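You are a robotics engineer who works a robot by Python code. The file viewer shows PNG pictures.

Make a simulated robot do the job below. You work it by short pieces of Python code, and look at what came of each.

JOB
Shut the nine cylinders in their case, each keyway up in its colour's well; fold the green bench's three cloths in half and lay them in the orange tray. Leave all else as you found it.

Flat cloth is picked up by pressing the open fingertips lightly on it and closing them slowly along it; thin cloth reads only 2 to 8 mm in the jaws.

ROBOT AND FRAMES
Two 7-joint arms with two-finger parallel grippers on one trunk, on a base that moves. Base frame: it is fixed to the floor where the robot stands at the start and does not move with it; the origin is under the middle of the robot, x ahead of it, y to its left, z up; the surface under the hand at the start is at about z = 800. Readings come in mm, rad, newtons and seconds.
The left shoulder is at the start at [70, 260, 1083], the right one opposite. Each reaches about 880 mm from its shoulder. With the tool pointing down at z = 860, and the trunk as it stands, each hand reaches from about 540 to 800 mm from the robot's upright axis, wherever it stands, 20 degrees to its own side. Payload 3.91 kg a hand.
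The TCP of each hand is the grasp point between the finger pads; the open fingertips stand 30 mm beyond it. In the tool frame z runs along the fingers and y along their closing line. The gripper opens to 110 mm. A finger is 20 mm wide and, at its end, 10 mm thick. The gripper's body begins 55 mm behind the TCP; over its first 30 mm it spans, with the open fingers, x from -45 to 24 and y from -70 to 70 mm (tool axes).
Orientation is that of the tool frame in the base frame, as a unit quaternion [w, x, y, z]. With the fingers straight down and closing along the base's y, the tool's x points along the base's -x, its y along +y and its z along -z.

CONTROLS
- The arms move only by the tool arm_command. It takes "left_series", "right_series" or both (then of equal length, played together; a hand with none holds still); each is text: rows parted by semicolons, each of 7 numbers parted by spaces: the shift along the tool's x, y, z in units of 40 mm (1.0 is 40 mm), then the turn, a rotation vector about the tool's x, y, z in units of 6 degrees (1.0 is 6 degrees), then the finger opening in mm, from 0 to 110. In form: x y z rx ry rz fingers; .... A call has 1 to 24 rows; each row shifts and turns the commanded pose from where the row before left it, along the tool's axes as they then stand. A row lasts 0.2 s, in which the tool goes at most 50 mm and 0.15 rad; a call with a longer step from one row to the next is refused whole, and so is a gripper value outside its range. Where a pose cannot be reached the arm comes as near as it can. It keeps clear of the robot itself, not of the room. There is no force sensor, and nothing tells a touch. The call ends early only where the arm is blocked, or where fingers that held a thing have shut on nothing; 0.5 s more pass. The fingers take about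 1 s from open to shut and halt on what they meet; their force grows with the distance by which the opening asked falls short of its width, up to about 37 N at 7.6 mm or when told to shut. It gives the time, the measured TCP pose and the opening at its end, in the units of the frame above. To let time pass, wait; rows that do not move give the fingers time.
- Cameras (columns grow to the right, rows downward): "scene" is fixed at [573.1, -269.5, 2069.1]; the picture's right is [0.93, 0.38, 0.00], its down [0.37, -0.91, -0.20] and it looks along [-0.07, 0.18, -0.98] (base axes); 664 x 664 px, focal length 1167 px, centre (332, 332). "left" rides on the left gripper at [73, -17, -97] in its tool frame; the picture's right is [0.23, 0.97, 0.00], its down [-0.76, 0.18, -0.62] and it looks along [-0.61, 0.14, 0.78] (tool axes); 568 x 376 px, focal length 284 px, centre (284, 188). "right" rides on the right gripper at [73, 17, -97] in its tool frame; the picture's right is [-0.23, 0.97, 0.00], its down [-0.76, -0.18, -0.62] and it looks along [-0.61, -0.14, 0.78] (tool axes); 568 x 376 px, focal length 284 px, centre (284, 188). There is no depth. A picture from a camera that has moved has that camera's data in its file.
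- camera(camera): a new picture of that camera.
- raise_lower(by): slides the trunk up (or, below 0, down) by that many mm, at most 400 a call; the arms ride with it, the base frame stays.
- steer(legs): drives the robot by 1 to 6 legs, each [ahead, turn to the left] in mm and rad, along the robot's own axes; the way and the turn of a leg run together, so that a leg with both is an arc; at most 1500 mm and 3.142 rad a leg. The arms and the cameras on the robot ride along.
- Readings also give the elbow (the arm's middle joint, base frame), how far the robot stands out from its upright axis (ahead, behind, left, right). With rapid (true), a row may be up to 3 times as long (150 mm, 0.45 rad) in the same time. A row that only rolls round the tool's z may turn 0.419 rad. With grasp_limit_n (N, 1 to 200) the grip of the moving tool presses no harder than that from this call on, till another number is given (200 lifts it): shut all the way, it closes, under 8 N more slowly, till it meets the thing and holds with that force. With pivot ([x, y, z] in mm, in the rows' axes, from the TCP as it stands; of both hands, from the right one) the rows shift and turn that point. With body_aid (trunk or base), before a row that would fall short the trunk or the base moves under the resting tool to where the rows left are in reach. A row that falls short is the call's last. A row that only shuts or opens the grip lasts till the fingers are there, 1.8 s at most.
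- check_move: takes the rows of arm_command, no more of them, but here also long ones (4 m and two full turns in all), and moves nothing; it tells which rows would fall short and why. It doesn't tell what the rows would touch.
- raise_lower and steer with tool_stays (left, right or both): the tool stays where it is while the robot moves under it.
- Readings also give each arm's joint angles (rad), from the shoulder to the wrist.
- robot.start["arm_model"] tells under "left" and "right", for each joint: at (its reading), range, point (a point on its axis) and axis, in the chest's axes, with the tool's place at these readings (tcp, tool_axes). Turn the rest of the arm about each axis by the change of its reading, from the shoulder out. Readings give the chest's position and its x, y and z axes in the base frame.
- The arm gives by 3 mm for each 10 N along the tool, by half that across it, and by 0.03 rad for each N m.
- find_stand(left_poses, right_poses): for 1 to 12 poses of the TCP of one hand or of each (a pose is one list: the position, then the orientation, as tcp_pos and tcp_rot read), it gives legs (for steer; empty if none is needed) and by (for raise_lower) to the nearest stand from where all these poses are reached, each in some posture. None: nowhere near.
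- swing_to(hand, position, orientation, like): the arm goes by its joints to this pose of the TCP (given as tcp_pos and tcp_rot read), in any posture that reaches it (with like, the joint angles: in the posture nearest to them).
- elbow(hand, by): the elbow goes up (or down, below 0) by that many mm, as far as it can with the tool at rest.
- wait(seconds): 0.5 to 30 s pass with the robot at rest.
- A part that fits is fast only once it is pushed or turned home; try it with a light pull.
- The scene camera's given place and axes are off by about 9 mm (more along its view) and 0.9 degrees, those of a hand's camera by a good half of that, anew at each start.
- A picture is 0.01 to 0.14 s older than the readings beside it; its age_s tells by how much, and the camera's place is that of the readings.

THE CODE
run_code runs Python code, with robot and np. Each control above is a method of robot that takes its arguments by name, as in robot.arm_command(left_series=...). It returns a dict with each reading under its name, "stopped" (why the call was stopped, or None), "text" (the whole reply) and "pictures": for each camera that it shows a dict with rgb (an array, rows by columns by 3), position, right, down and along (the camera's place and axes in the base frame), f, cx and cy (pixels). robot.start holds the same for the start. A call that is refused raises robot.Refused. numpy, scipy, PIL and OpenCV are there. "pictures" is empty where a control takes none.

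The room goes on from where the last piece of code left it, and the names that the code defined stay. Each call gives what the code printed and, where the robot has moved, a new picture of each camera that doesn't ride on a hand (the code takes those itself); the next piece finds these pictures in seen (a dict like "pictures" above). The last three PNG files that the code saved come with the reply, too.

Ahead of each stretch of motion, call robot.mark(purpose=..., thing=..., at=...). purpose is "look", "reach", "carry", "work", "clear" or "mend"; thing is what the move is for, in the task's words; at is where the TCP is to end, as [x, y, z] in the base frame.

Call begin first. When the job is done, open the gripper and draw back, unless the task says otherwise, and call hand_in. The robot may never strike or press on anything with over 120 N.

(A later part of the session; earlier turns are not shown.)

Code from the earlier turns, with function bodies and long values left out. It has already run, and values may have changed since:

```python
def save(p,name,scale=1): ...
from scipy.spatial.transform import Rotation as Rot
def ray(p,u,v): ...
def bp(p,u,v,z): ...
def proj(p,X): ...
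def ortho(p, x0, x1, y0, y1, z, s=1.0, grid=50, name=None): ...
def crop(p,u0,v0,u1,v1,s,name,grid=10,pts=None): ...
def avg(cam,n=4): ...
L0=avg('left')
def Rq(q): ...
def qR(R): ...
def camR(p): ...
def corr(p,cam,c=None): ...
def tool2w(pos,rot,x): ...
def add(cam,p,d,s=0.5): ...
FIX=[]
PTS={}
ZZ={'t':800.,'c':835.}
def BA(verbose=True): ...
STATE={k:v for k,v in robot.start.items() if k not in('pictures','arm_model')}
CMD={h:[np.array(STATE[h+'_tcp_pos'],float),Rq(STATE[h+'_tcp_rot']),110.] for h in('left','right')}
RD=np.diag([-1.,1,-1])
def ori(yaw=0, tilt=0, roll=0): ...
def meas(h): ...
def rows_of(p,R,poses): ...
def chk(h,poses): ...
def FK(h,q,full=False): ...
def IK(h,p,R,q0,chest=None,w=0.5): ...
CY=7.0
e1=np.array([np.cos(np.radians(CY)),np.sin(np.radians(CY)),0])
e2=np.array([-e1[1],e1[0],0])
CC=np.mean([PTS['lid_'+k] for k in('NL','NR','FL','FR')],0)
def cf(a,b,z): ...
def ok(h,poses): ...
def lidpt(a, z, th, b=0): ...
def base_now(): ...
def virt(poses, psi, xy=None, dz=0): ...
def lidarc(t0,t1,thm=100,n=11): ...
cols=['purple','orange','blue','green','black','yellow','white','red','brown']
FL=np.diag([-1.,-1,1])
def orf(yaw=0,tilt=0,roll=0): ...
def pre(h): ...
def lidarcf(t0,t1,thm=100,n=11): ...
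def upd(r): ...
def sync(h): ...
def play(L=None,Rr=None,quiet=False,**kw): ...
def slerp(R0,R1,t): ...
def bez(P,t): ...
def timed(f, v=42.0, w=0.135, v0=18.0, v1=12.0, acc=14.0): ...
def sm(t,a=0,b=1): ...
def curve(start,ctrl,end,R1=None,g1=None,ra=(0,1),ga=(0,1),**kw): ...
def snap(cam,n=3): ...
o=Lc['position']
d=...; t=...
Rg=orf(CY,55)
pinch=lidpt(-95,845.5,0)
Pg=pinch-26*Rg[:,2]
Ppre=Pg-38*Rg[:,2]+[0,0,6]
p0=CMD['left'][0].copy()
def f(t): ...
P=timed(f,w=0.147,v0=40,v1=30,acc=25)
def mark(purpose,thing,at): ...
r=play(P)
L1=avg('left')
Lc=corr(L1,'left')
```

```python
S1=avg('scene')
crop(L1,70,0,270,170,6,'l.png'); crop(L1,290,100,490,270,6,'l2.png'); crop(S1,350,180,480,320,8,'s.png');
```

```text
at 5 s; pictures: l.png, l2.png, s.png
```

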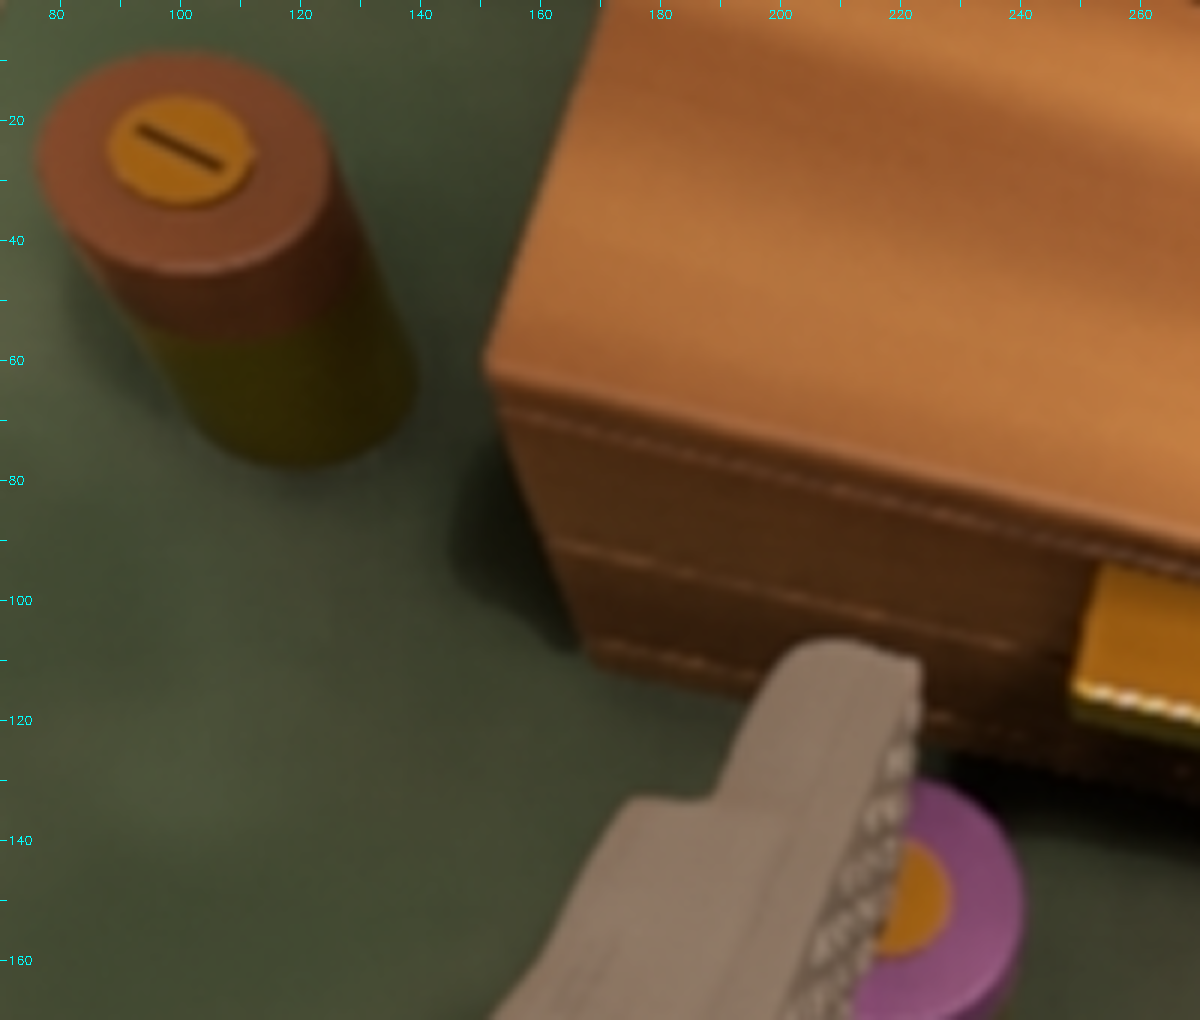

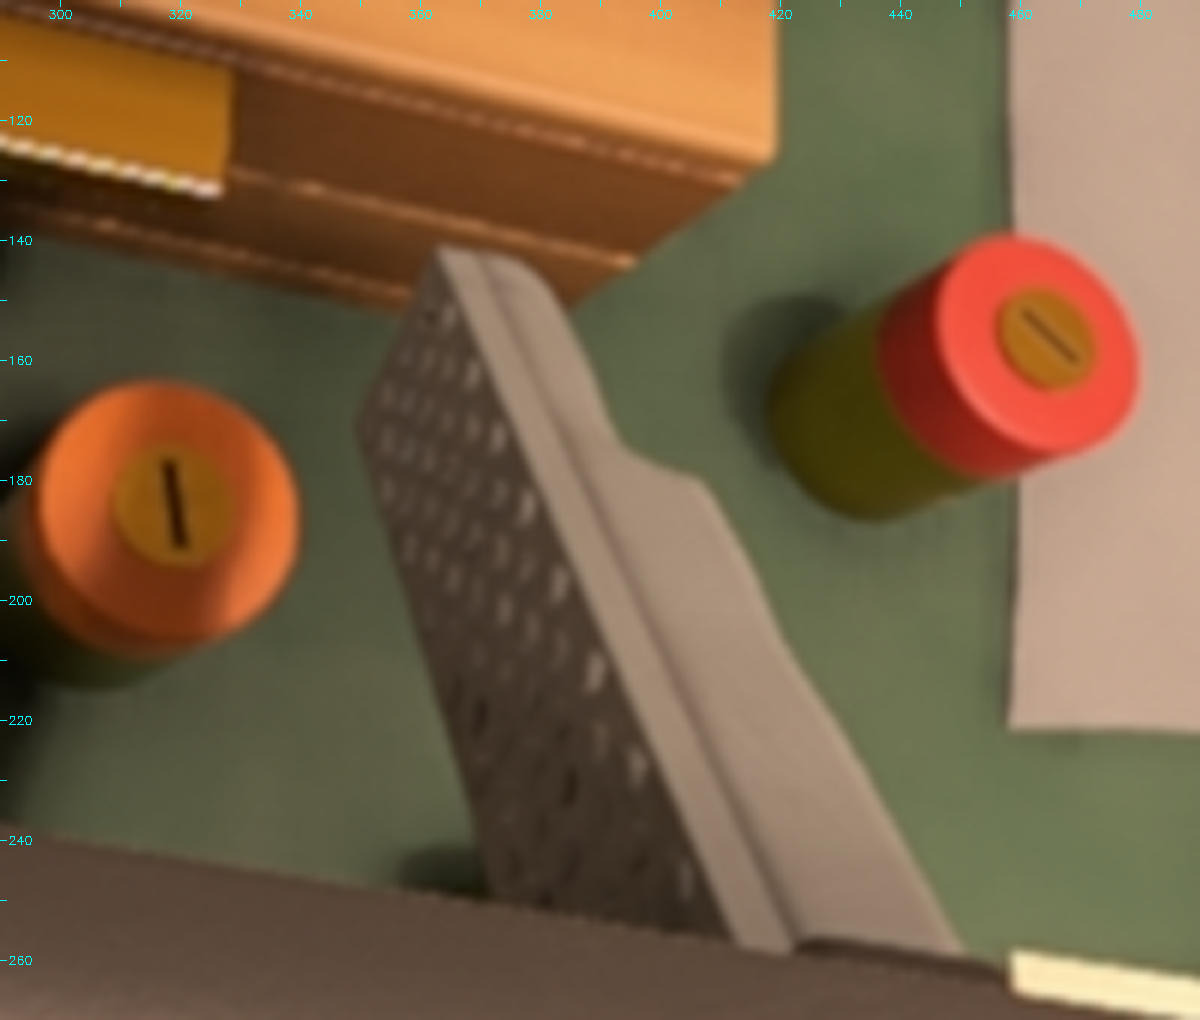

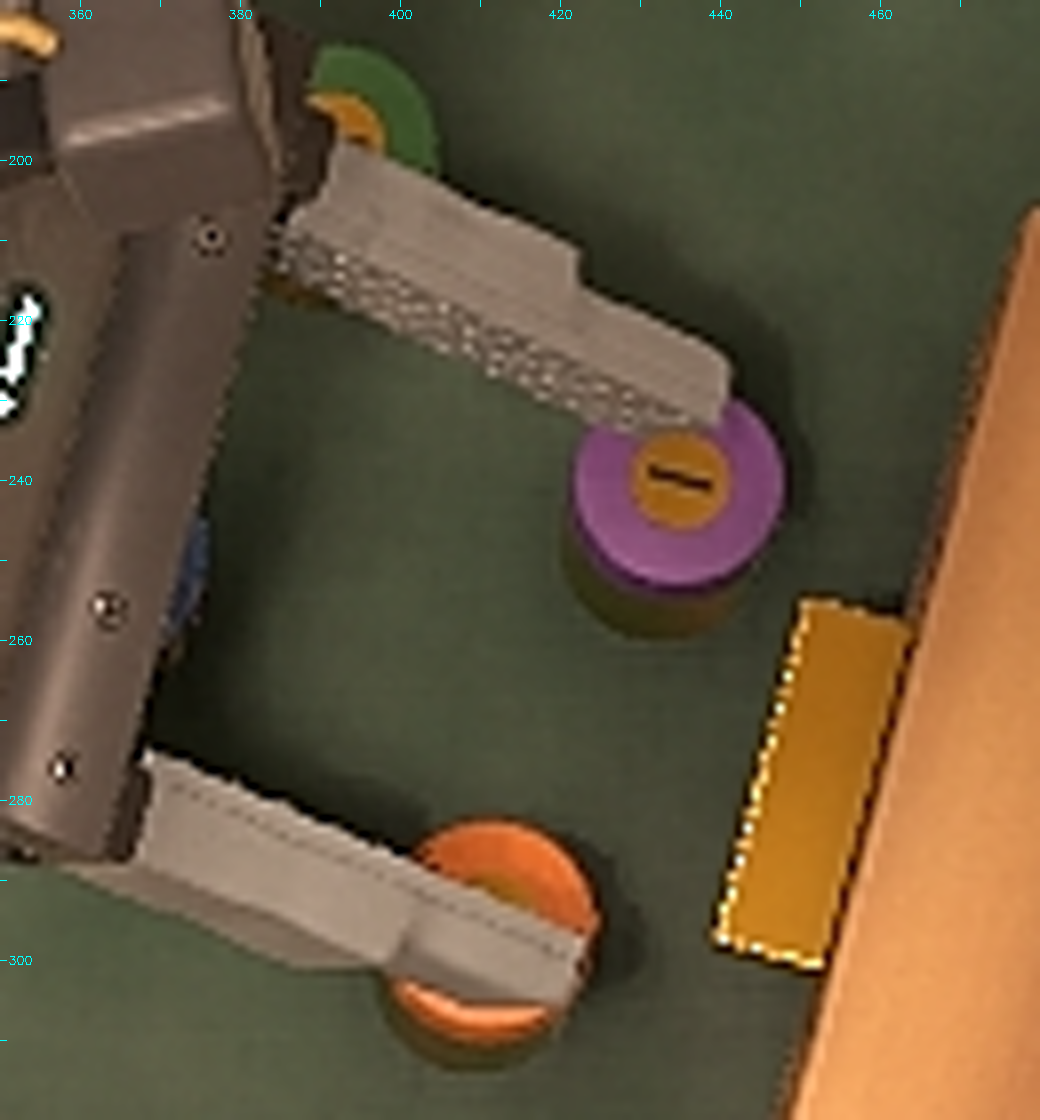

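```python
add('left',L1,dict(c_brown=(70+181/6,148/6),c_orange=(290+175/6,100+504/6),c_red=(290+1051/6,100+337/6),lid_NL=(70+482/6,366/6),lid_NR=(290+778/6,100+160/6),t_caseNL=(70+592/6,668/6),tab_L=(70+1072/6,684/6),tab_R=(290+224/6,100+191/6),t_gNL=(290+1008/6,100+728/6)),0.6)
pl,Rl=meas('left')
for x,uv in (((10,35,30),(290+438/6,100+244/6)),((-10,35,30),(290+355/6,100+428/6)),((10,-35,30),(70+921/6,660/6))):
    X=pl+Rl@np.array(x,float); FIX.append(('left',L1,X,np.array(uv),1.5))
for x,uv in (((10,35,30),(350+586/8,180+938/8)),((10,-35,30),(350+726/8,180+408/8))):
    X=pl+Rl@np.array(x,float); FIX.append(('scene',S1,X,np.array(uv),1.0))
BA()
CC=np.mean([PTS['lid_'+k] for k in('NL','NR','FL','FR')],0); CC[2]=0; print(CC)
d=PTS['lid_NL']-PTS['lid_NR']+PTS['lid_FL']-PTS['lid_FR']; d2=PTS['lid_FL']+PTS['lid_FR']-PTS['lid_NL']-PTS['lid_NR']
print(np.degrees(np.arctan2(d[1],d[0]))-90,np.degrees(np.arctan2(d2[1],d2[0])))
def tocase(X): return np.array([(X-CC)@e1,(X-CC)@e2,X[2]])
for k in('lid_NL','lid_NR','lid_FL','lid_FR','tab_L','tab_R','c_purple','c_orange'): print(k,tocase(PTS[k]).round(1))
Lc=corr(L1,'left')
def on_e1(p,uv,a):
    d=ray(p,*uv); o=p['position']; return o+d*(a-(o-CC)@e1)/(d@e1)
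print('split',tocase(on_e1(Lc,(70+600/6,554/6),-84)),tocase(on_e1(Lc,(290+620/6,100+262/6),-84)))
a=tocase(PTS['tab_L'])[0]
print('tab bottom',tocase(on_e1(Lc,(70+1075/6,718/6),a)),'tab root',tocase(bp(Lc,290+234/6,100+72/6,ZZ['tab'])))
```

```text
scene [ -0.4  -0.2 -10.6] [-1.27 -0.14  0.18]
left [-3.5  2.   0.2] [-0.29  0.03 -0.15]
right [1.6 0.6 8.8] [-0.01  0.09 -0.14]
{'c': (np.float64(834.6), np.float64(0.8)), 'lid': (np.float64(854.3), np.float64(1.0)), 't': (np.float64(799.5), np.float64(1.0)), 'tab': (np.float64(848.5), np.float64(1.1))}
c_black [517.3 -62.9 834.6] [0.6 0.6 0.9]
c_blue [482.3  32.3 834.6] [0.5 0.4 0.9]
c_brown [609.4 166.3 834.7] [0.8 0.6 0.9]
c_green [490.9  97.3 834.7] [0.6 0.4 0.9]
c_orange [551.2   2.8 834.5] [0.5 0.3 0.9]
c_purple [552.7  70.3 834.6] [0.6 0.4 0.9]
c_red [607.3 -99.8 834.6] [0.7 0.6 0.8]
c_white [352.8 -61.1 834.6] [0.7 0.8 0.9]
c_yellow [426.7 -31.6 834.6] [0.5 0.5 0.9]
lid_FL [751.  138.8 854.3] [1.1 0.9 1. ]
lid_FR [771.3 -28.6 854.3] [1.1 0.9 1. ]
lid_NL [583.6 118.8 854.4] [0.7 0.5 1. ]
lid_NR [603.3 -48.8 854.2] [0.7 0.5 0.9]
t_bench [482.8 201.8 799.3] [0.9 0.7 1. ]
t_caseFR [772.1 -27.8 799.5] [1.1 0.9 1. ]
t_caseNL [583.6 118.9 799.6] [0.8 0.5 1. ]
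t_caseNR [603.5 -48.7 799.5] [0.8 0.7 1. ]
t_gFL [ 822.2 -104.5  799.5] [1.3 1.  1. ]
t_gNL [ 570.7 -127.2  799.5] [0.7 0.6 0.9]
t_yFL [ 540.4 -129.8  799.6] [0.7 0.6 1. ]
t_yNL [ 288.8 -152.6  799.5] [1.  1.1 1. ]
tab_L [574.7  57.7 848.5] [0.7 0.4 1.1]
tab_R [580.8   8.5 848.5] [0.7 0.4 1. ]
big res [('left', 't_bench', array([0.4, 1.4])), ('left', 'lid_NL', array([-1.5, -1.4])), ('left', 't_caseNL', array([ 0.3, -1.1]))]
fix res [array([-0.4, -0.9]), array([-0.1,  1.4]), array([-0.1, -0.8]), array([1.3, 1. ]), array([-0.4, -2.6]), array([-0.9, -0.8]), array([-0.7, -2.3]), array([-1.1, -1. ]), array([-0.4, -0. ]), array([ 0.3, -0.1]), array([-0.4,  0.5]), array([1.5, 0.5]), array([-0. , -0.9]), array([-1.4,  2.9])]
[677.27683452  45.05843966   0.        ]
6.818141968272471 6.84368115946546
lid_NL [-84.   84.6 854.4]
lid_NR [-84.8 -84.1 854.2]
lid_FL [ 84.6  84.1 854.3]
lid_FR [ 84.3 -84.5 854.3]
tab_L [-100.3   25.1  848.5]
tab_R [-100.2  -24.5  848.5]
c_purple [-120.6   40.2  834.6]
c_orange [-130.3  -26.6  834.5]
split [-84.          78.93296375 826.18007161] [-84.         -83.3836934  824.44374423]
tab bottom [-100.25731895   24.41813743  842.59779125] tab root [-85.98769217 -24.12872385 848.53691105]
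at 5 s; pictures: none, as the robot has not moved
```

```python
CY=6.85; e1=np.array([np.cos(np.radians(CY)),np.sin(np.radians(CY)),0]); e2=np.array([-e1[1],e1[0],0]); HZ=825.
def lidpose(th,g,a=-95.5,z=845.3):
    R=orf(CY,55-10*th/100); return (lidpt(a,z,th,0.3)-26*R[:,2],R,g)
Pg,Rg,_=lidpose(0,0)
P=curve(CMD['left'],[Pg-14*Rg[:,2]],Pg,Rg,66,v=20,v0=14,v1=8,acc=6)
r=play(P)
r=play([(Pg,Rg,0)],grasp_limit_n=12)
L2=snap('left'); save(L2,'l.png',2)
```

```text
left t 6.5 pos [561.2  31.1 860.1] err [-0.1 -0.3 -0.1] rot [-0.01  0.02 -0.14] grip 67.0 q [ 2.01 -0.32 -2.33  1.92 -1.28 -0.58  0.85]
left t 8.1 pos [561.5  31.1 860.4] err [ 0.2 -0.3  0.2] rot [ 0.04  0.03 -0.24] grip 49.9 q [ 2.01 -0.32 -2.33  1.92 -1.28 -0.58  0.85]
at 8 s; pictures: scene, l.png
```

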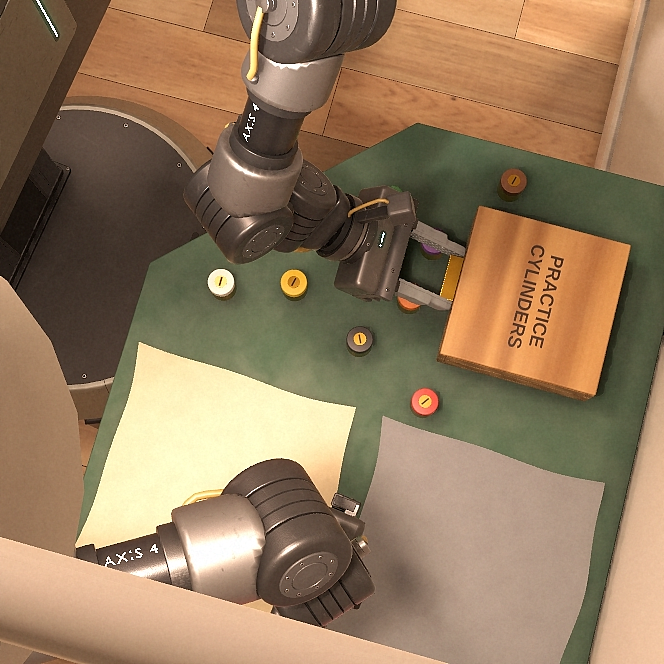

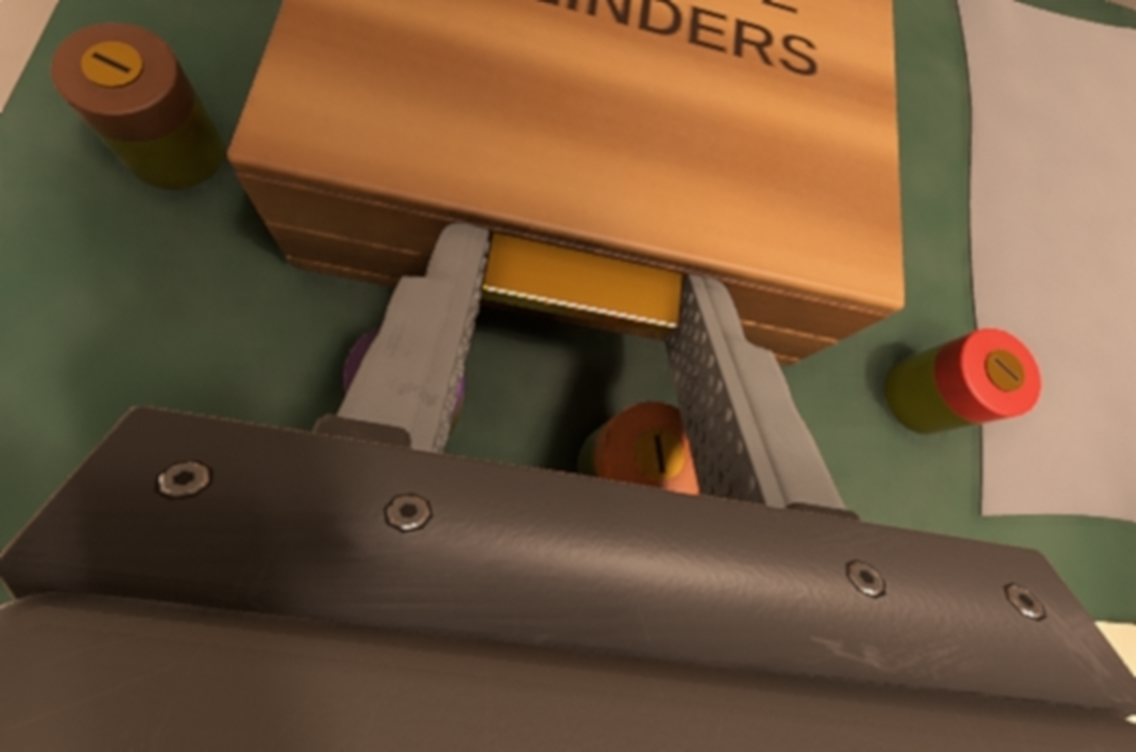

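```python
mark('work',"the case's lid",lidpose(96,0)[0])
P=[lidpose(th,0) for th in (1.5,4,8,13,19,25,31,35)]
r=play(P)
L3=snap('left'); save(L3,'l.png',2)
```

```text
left t 10.2 pos [605.   36.3 961.4] err [-1.  -0.5  0.6] rot [-0.06 -0.04 -0.13] grip 49.9 q [ 2.19 -0.13 -2.19  1.83 -1.16 -0.37  0.48]
at 10 s; pictures: scene, l.png
```

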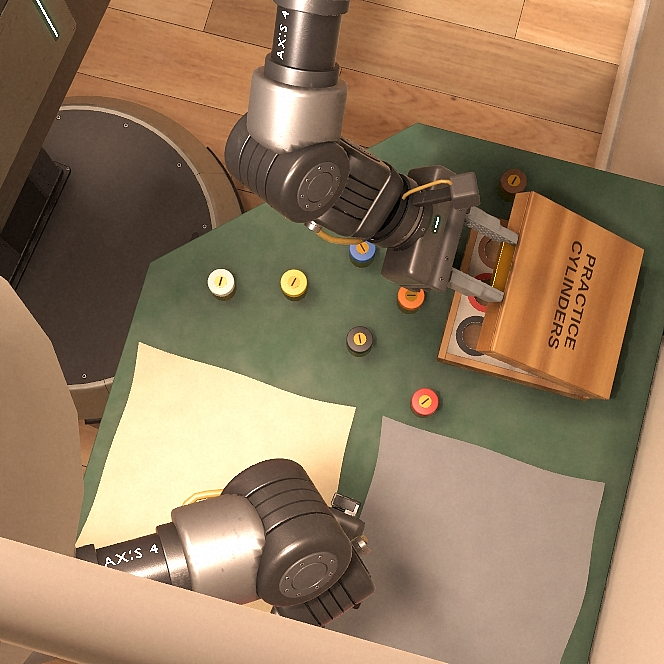

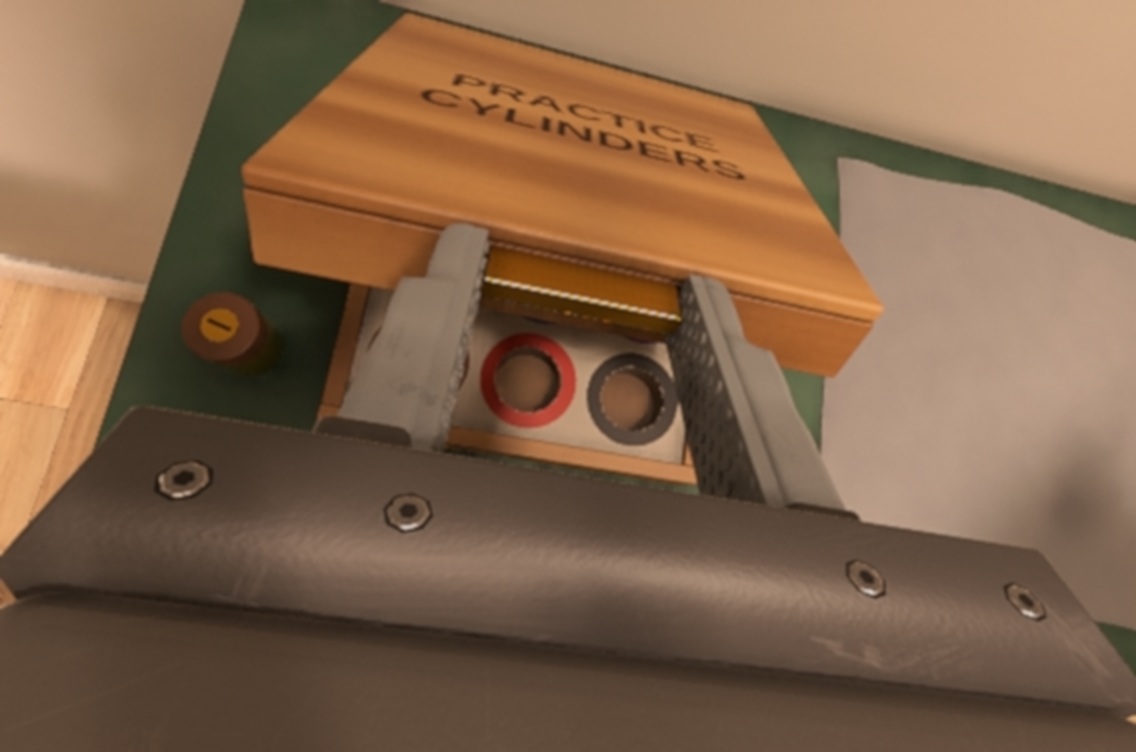

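```python
def lidcorners(th): return [lidpt(a,z,th,b) for a in(-84.4,84.4) for z in(825,854.4) for b in(-84.3,84.3)]+[lidpt(-100.3,z,th,b) for z in(842.6,848.5) for b in(-24.5,25)]
crop(L3,100,0,480,260,3,'l0.png',grid=20,pts=proj(L3,lidcorners(35)))
P=[lidpose(th,0) for th in (39,45,52,59,66,73,79,84,88,90)]
print(chk('left',P))
r=play(P)
L4=snap('left'); crop(L4,0,0,568,376,2.2,'l.png',grid=20,pts=proj(L4,lidcorners(90)))
S2=snap('scene'); crop(S2,400,150,664,450,4,'s.png',pts=proj(S2,lidcorners(90)));
```

```text
every row is in reach
left t 12.7 pos [ 762.4   55.  1027.5] err [ 0.2 -0.6  4.9] rot [ 0.02 -0.25 -0.12] grip 49.9 q [ 2.06 -0.1  -2.16  1.03 -1.02 -0.04 -0.27]
at 13 s; pictures: scene, l0.png, l.png, s.png
```

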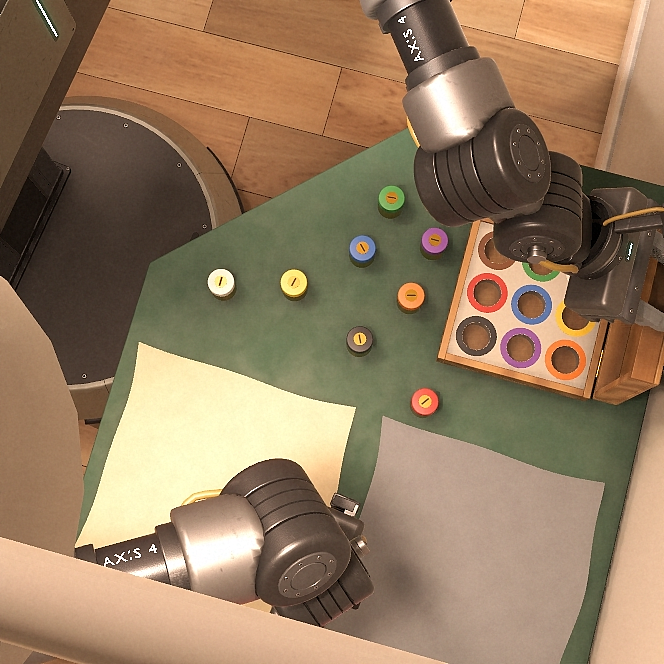

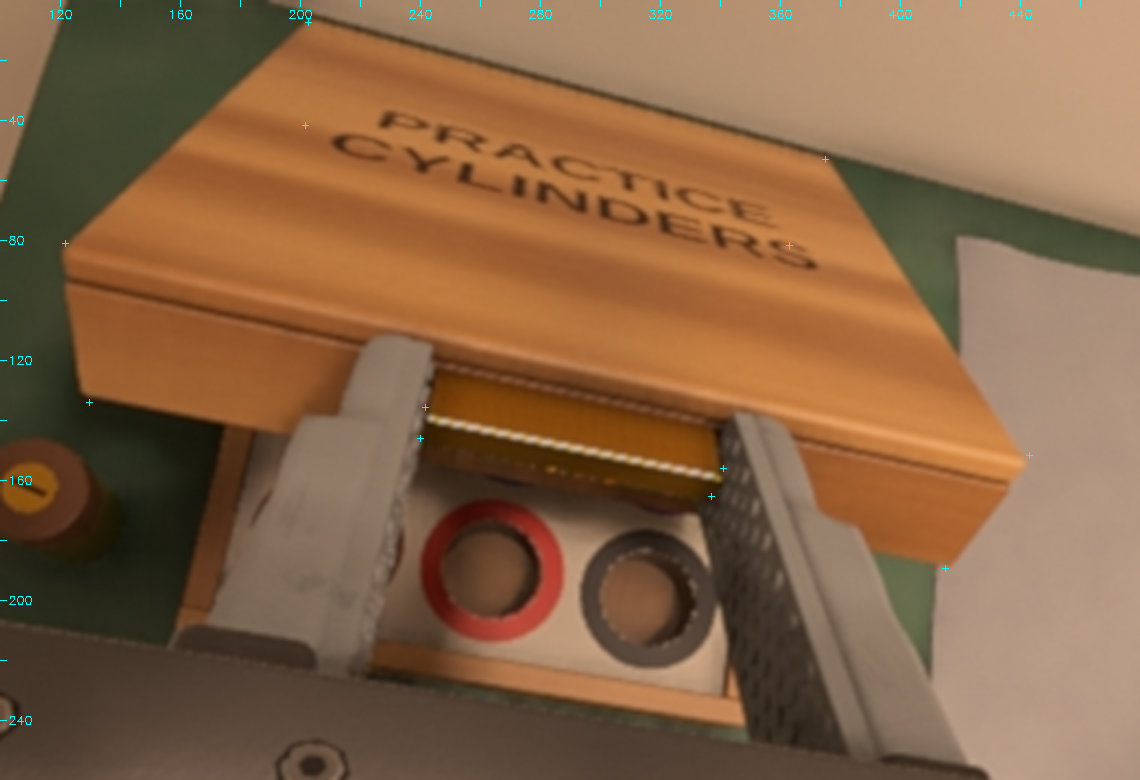

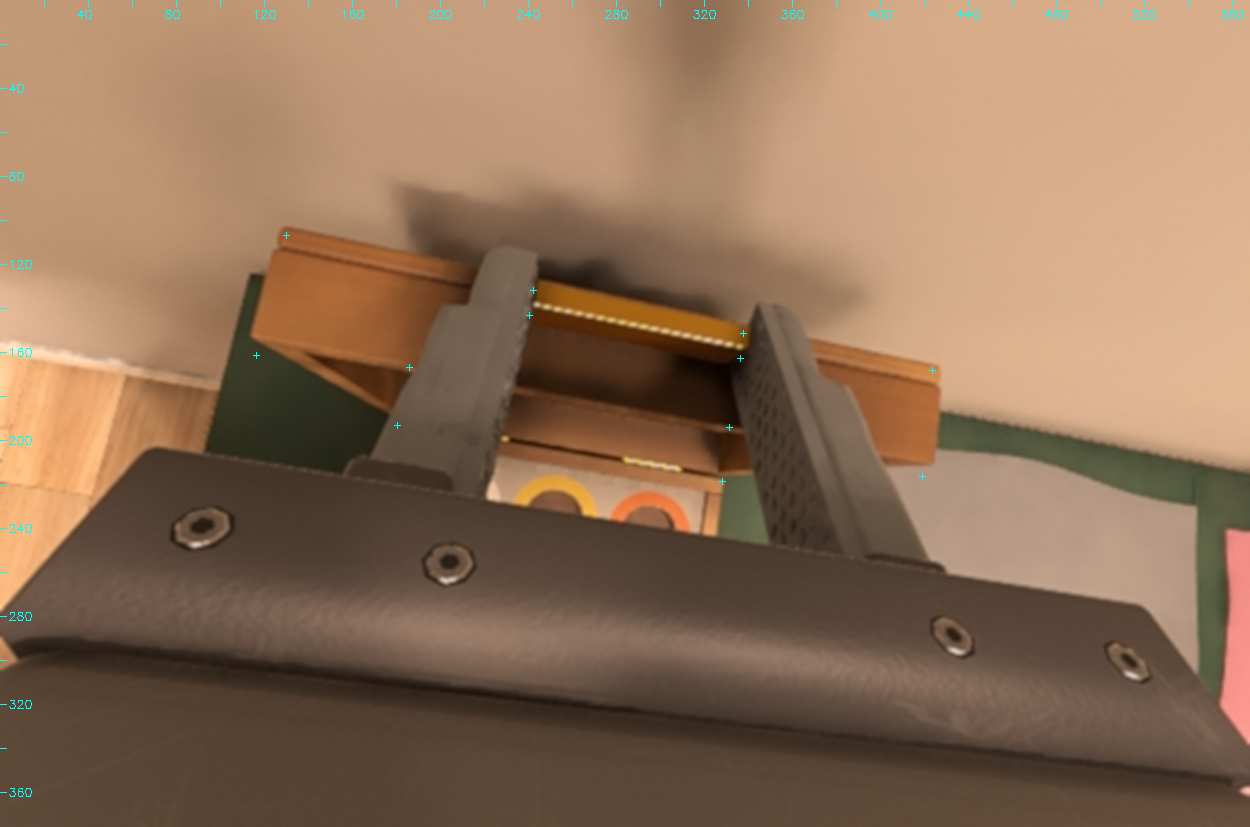

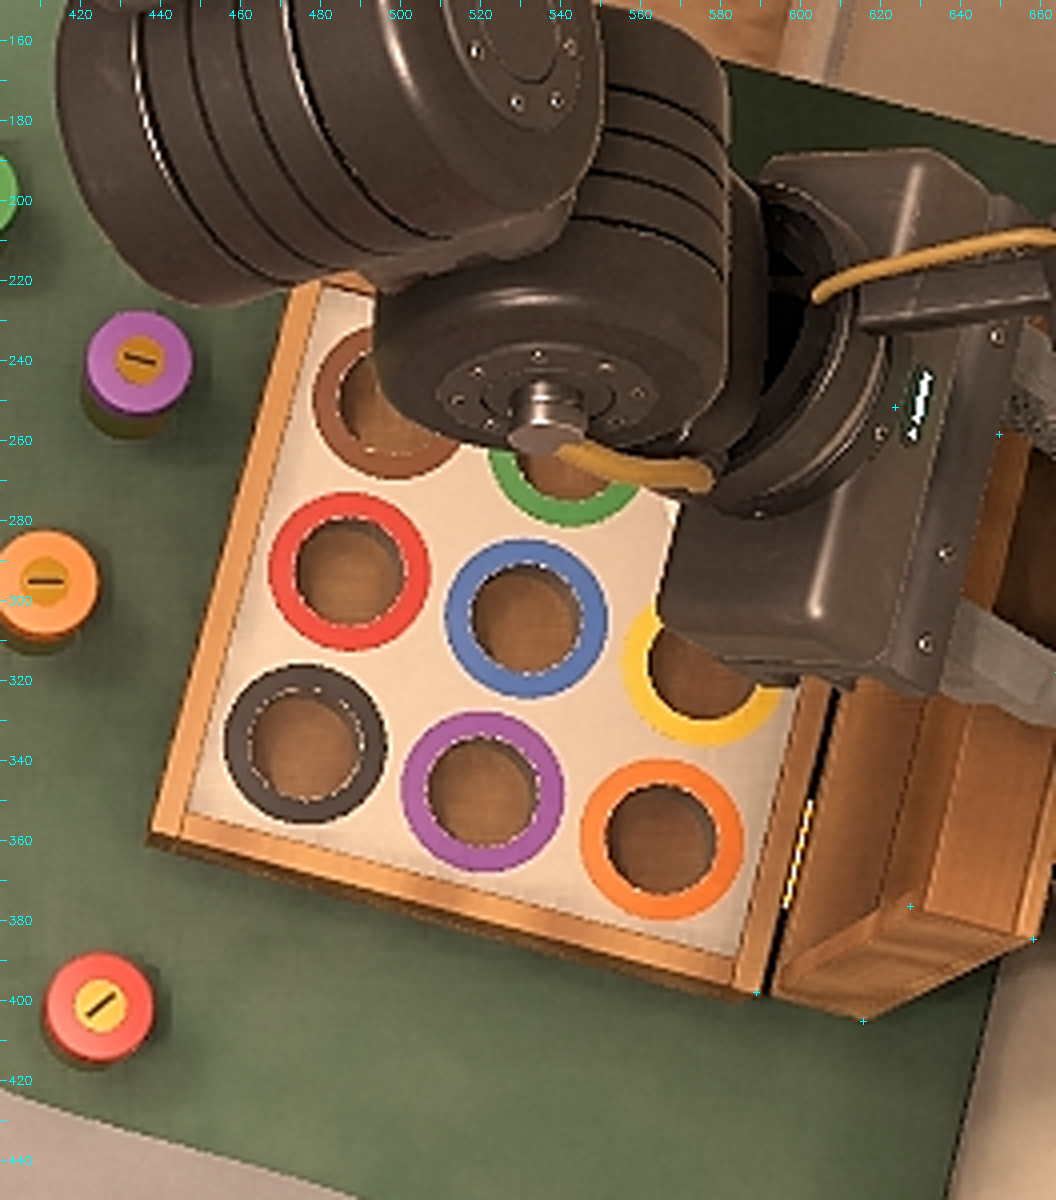

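```python
HA,HZ=87.,828.
def lidpt(a,z,th,b=0):
    da,dz=a-HA,z-HZ; c,s=np.cos(np.radians(th)),np.sin(np.radians(th))
    return cf(HA+da*c+dz*s,b,HZ-da*s+dz*c)
P=[lidpose(th,0) for th in (92,95,97.5,99)]
r=play(P)
L5=snap('left'); crop(L5,0,0,568,376,2.2,'l.png',grid=20,pts=proj(L5,lidcorners(99)))
S3=snap('scene'); crop(S3,400,150,664,450,4,'s.png',pts=proj(S3,lidcorners(99)));
```

```text
left t 13.9 pos [ 791.    58.6 1023.2] err [ 0.4 -0.4 -0.7] rot [-0.05  0.09 -0.16] grip 49.9 q [ 1.98 -0.15 -2.16  0.78 -1.01  0.04 -0.42]
at 14 s; pictures: scene, l.png, s.png
```

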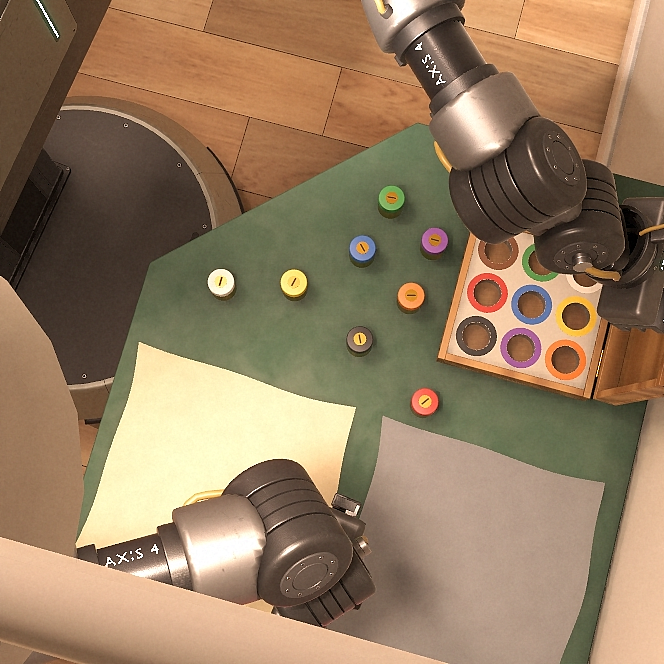

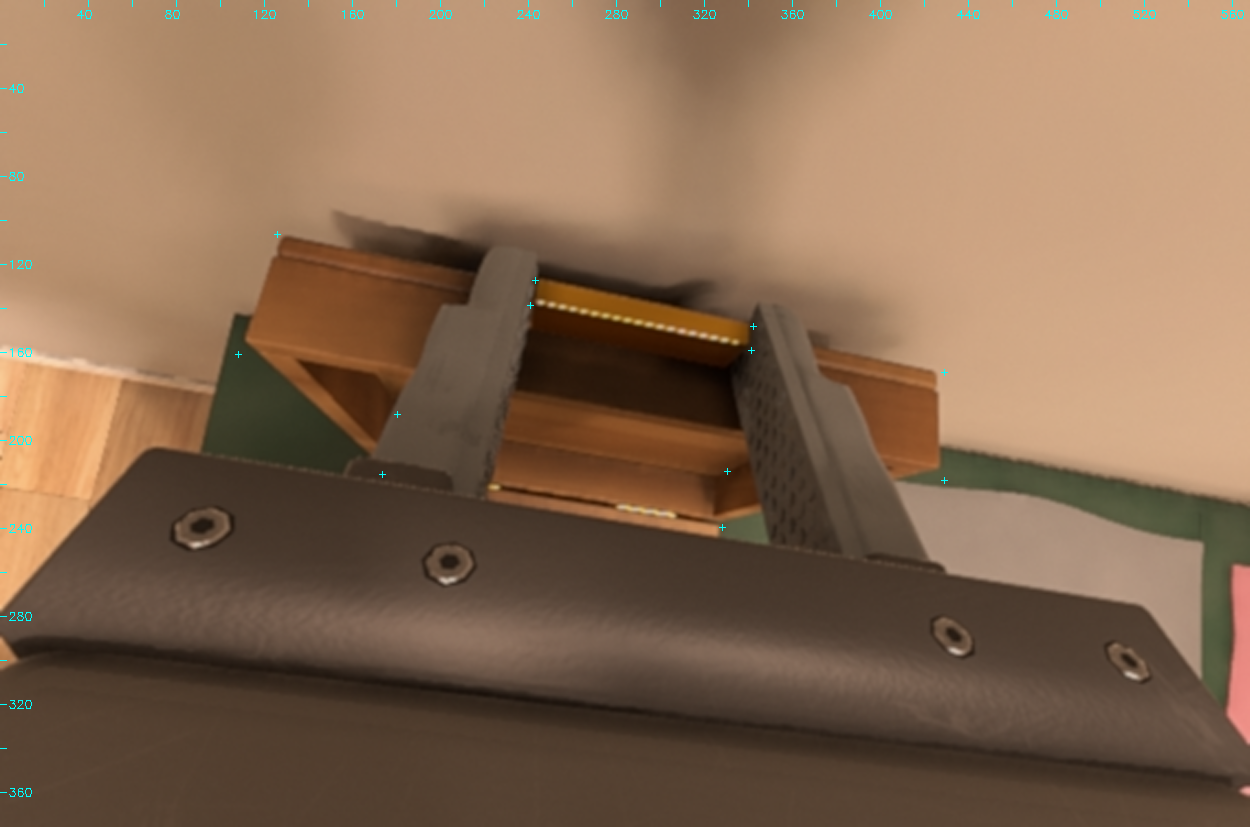

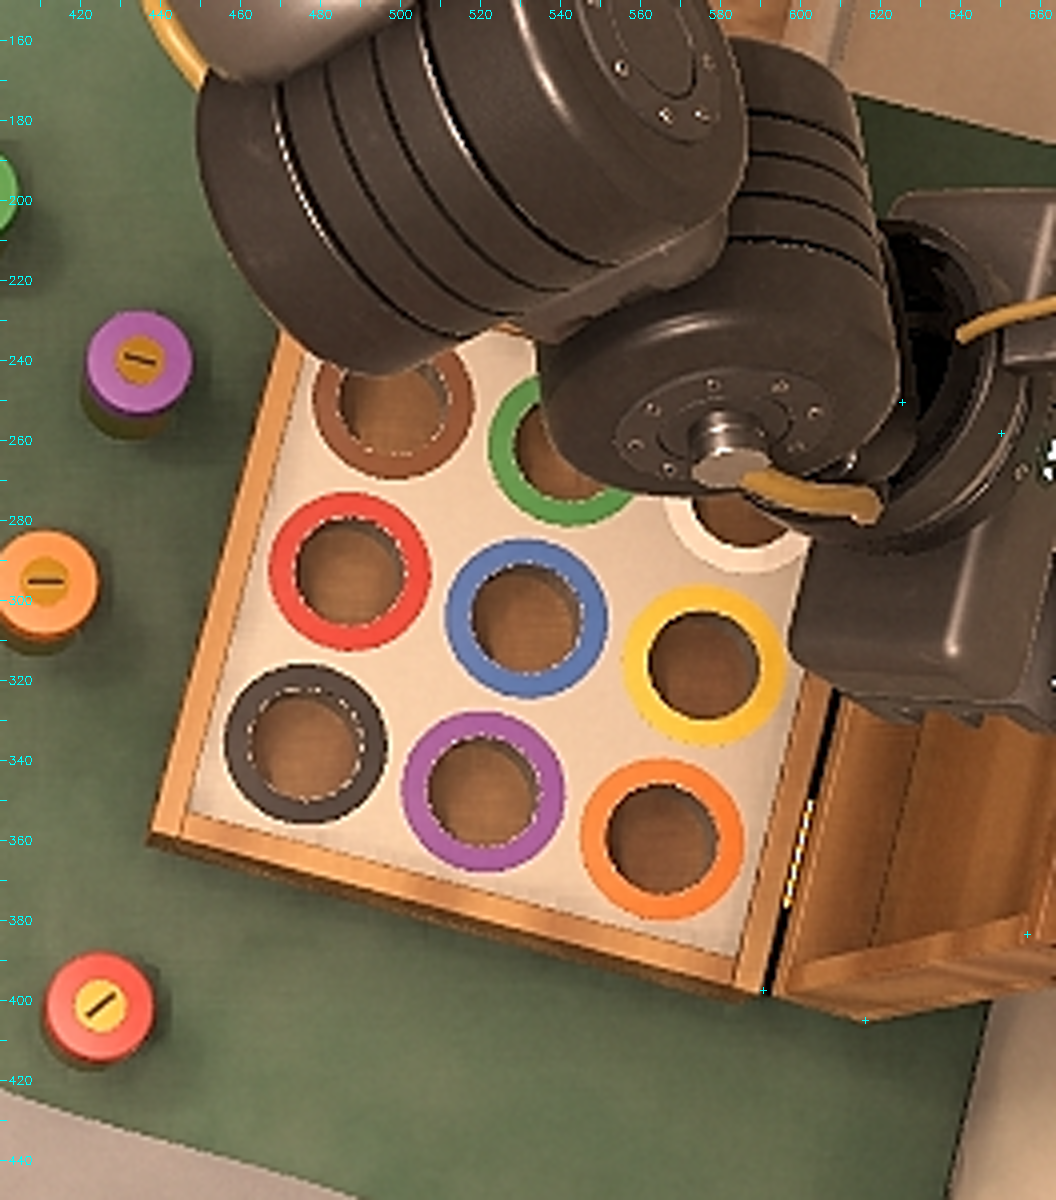

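```python
TILT=28.
def grip_pose(top,yaw,depth=11.,tilt=None):
    # TCP pose so that the cylinder's axis crosses the fingertips' end face 'depth' below its top
    R=orf(yaw,TILT if tilt is None else tilt); return np.asarray(top)-[0,0,depth]-R@np.array([-3.,0,30]),R
p0,R0_,_=CMD['left']; back=(p0-60*R0_[:,2]+[0,0,5],R0_,64)
for c in ['white','yellow','red','brown','green']:
    s=''
    for yaw in (-60,-45,-30,-15,7,25):
        p,R=grip_pose(PTS['c_'+c],yaw)
        o,t=ok('left',[back,(p+[0,0,60],R,44),(p,R,44)]); s+=' %d:%s'%(yaw,'O' if o else '.')
        if c=='white': print(yaw,t[:150])
    print(c,s)
```

```text
-60 every row is in reach
-45 every row is in reach
-30 every row is in reach
-15 every row is in reach
7 left hand would fall short: row 2, 3 (row 2: the arm would meet the robot's body; short by 33.0 mm and 0.017 rad; the last pose is in reach with the t
25 left hand would fall short: row 2, 3 (row 2: the arm would meet the robot's body; short by 86.0 mm and 0.07 rad; the last pose is in reach with the tr
white  -60:O -45:O -30:O -15:O 7:. 25:.
yellow  -60:O -45:O -30:O -15:O 7:O 25:O
red  -60:O -45:O -30:O -15:O 7:O 25:.
brown  -60:O -45:O -30:O -15:O 7:O 25:O
green  -60:O -45:O -30:O -15:O 7:O 25:O
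at 14 s; pictures: scene
```

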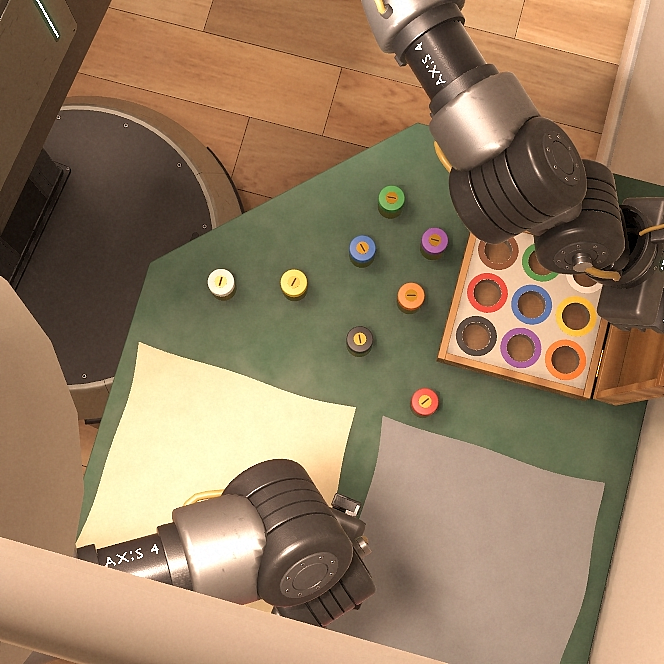

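```python
p0,R0_,_=CMD['left']
mark('clear',"the case's lid",p0)
r=play([(p0,R0_,66)])
L6=snap('left'); save(L6,'l.png',2)
```

```text
left t 14.5 pos [ 790.2   58.3 1024.5] err [-0.4 -0.7  0.6] rot [-0.05  0.09 -0.16] grip 65.9 q [ 1.99 -0.15 -2.16  0.78 -1.01  0.04 -0.42]
at 15 s; pictures: scene, l.png
```

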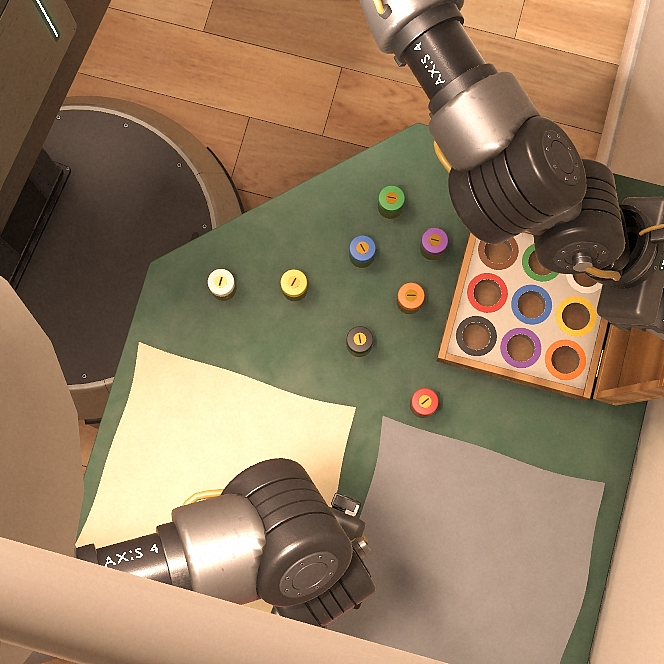

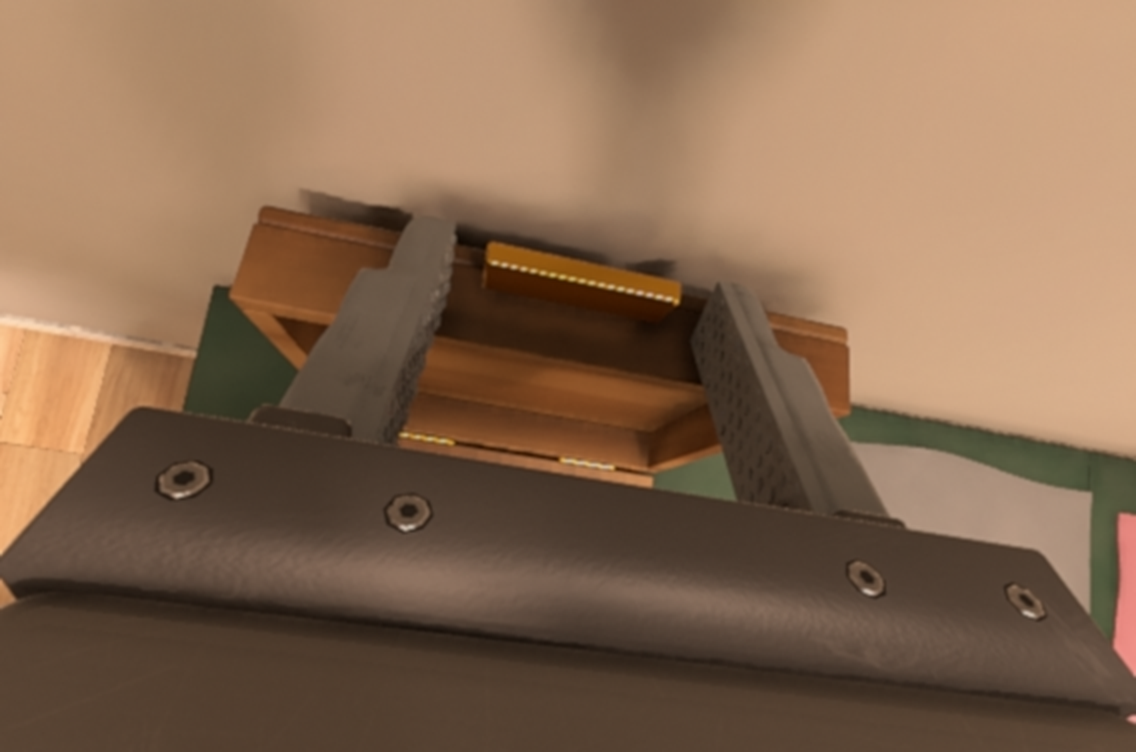

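```python
pw,Rw=grip_pose(PTS['c_white'],-25)
mark('reach','the white cylinder',pw)
mid=np.array([600.,15,985]); Rm=orf(-3,33)
P=curve(CMD['left'],[p0-45*R0_[:,2],[690,40,1025]],mid,Rm,56,ra=(.15,1),ga=(.3,1),v1=40)
print(len(P),chk('left',P)); r=play(P)
L7=avg('left',4); S4=avg('scene',4)
crop(L7,120,0,460,260,4,'l.png'); crop(S4,430,200,630,410,6,'s.png');
```

```text
7 every row is in reach
left t 16.4 pos [600.   14.9 984.7] err [ 0.  -0.1 -0.3] rot [ 0.07 -0.14 -0.09] grip 56.9 q [ 2.11  0.03 -1.91  1.65 -1.21 -0.07 -0.01]
at 16 s; pictures: scene, l.png, s.png
```

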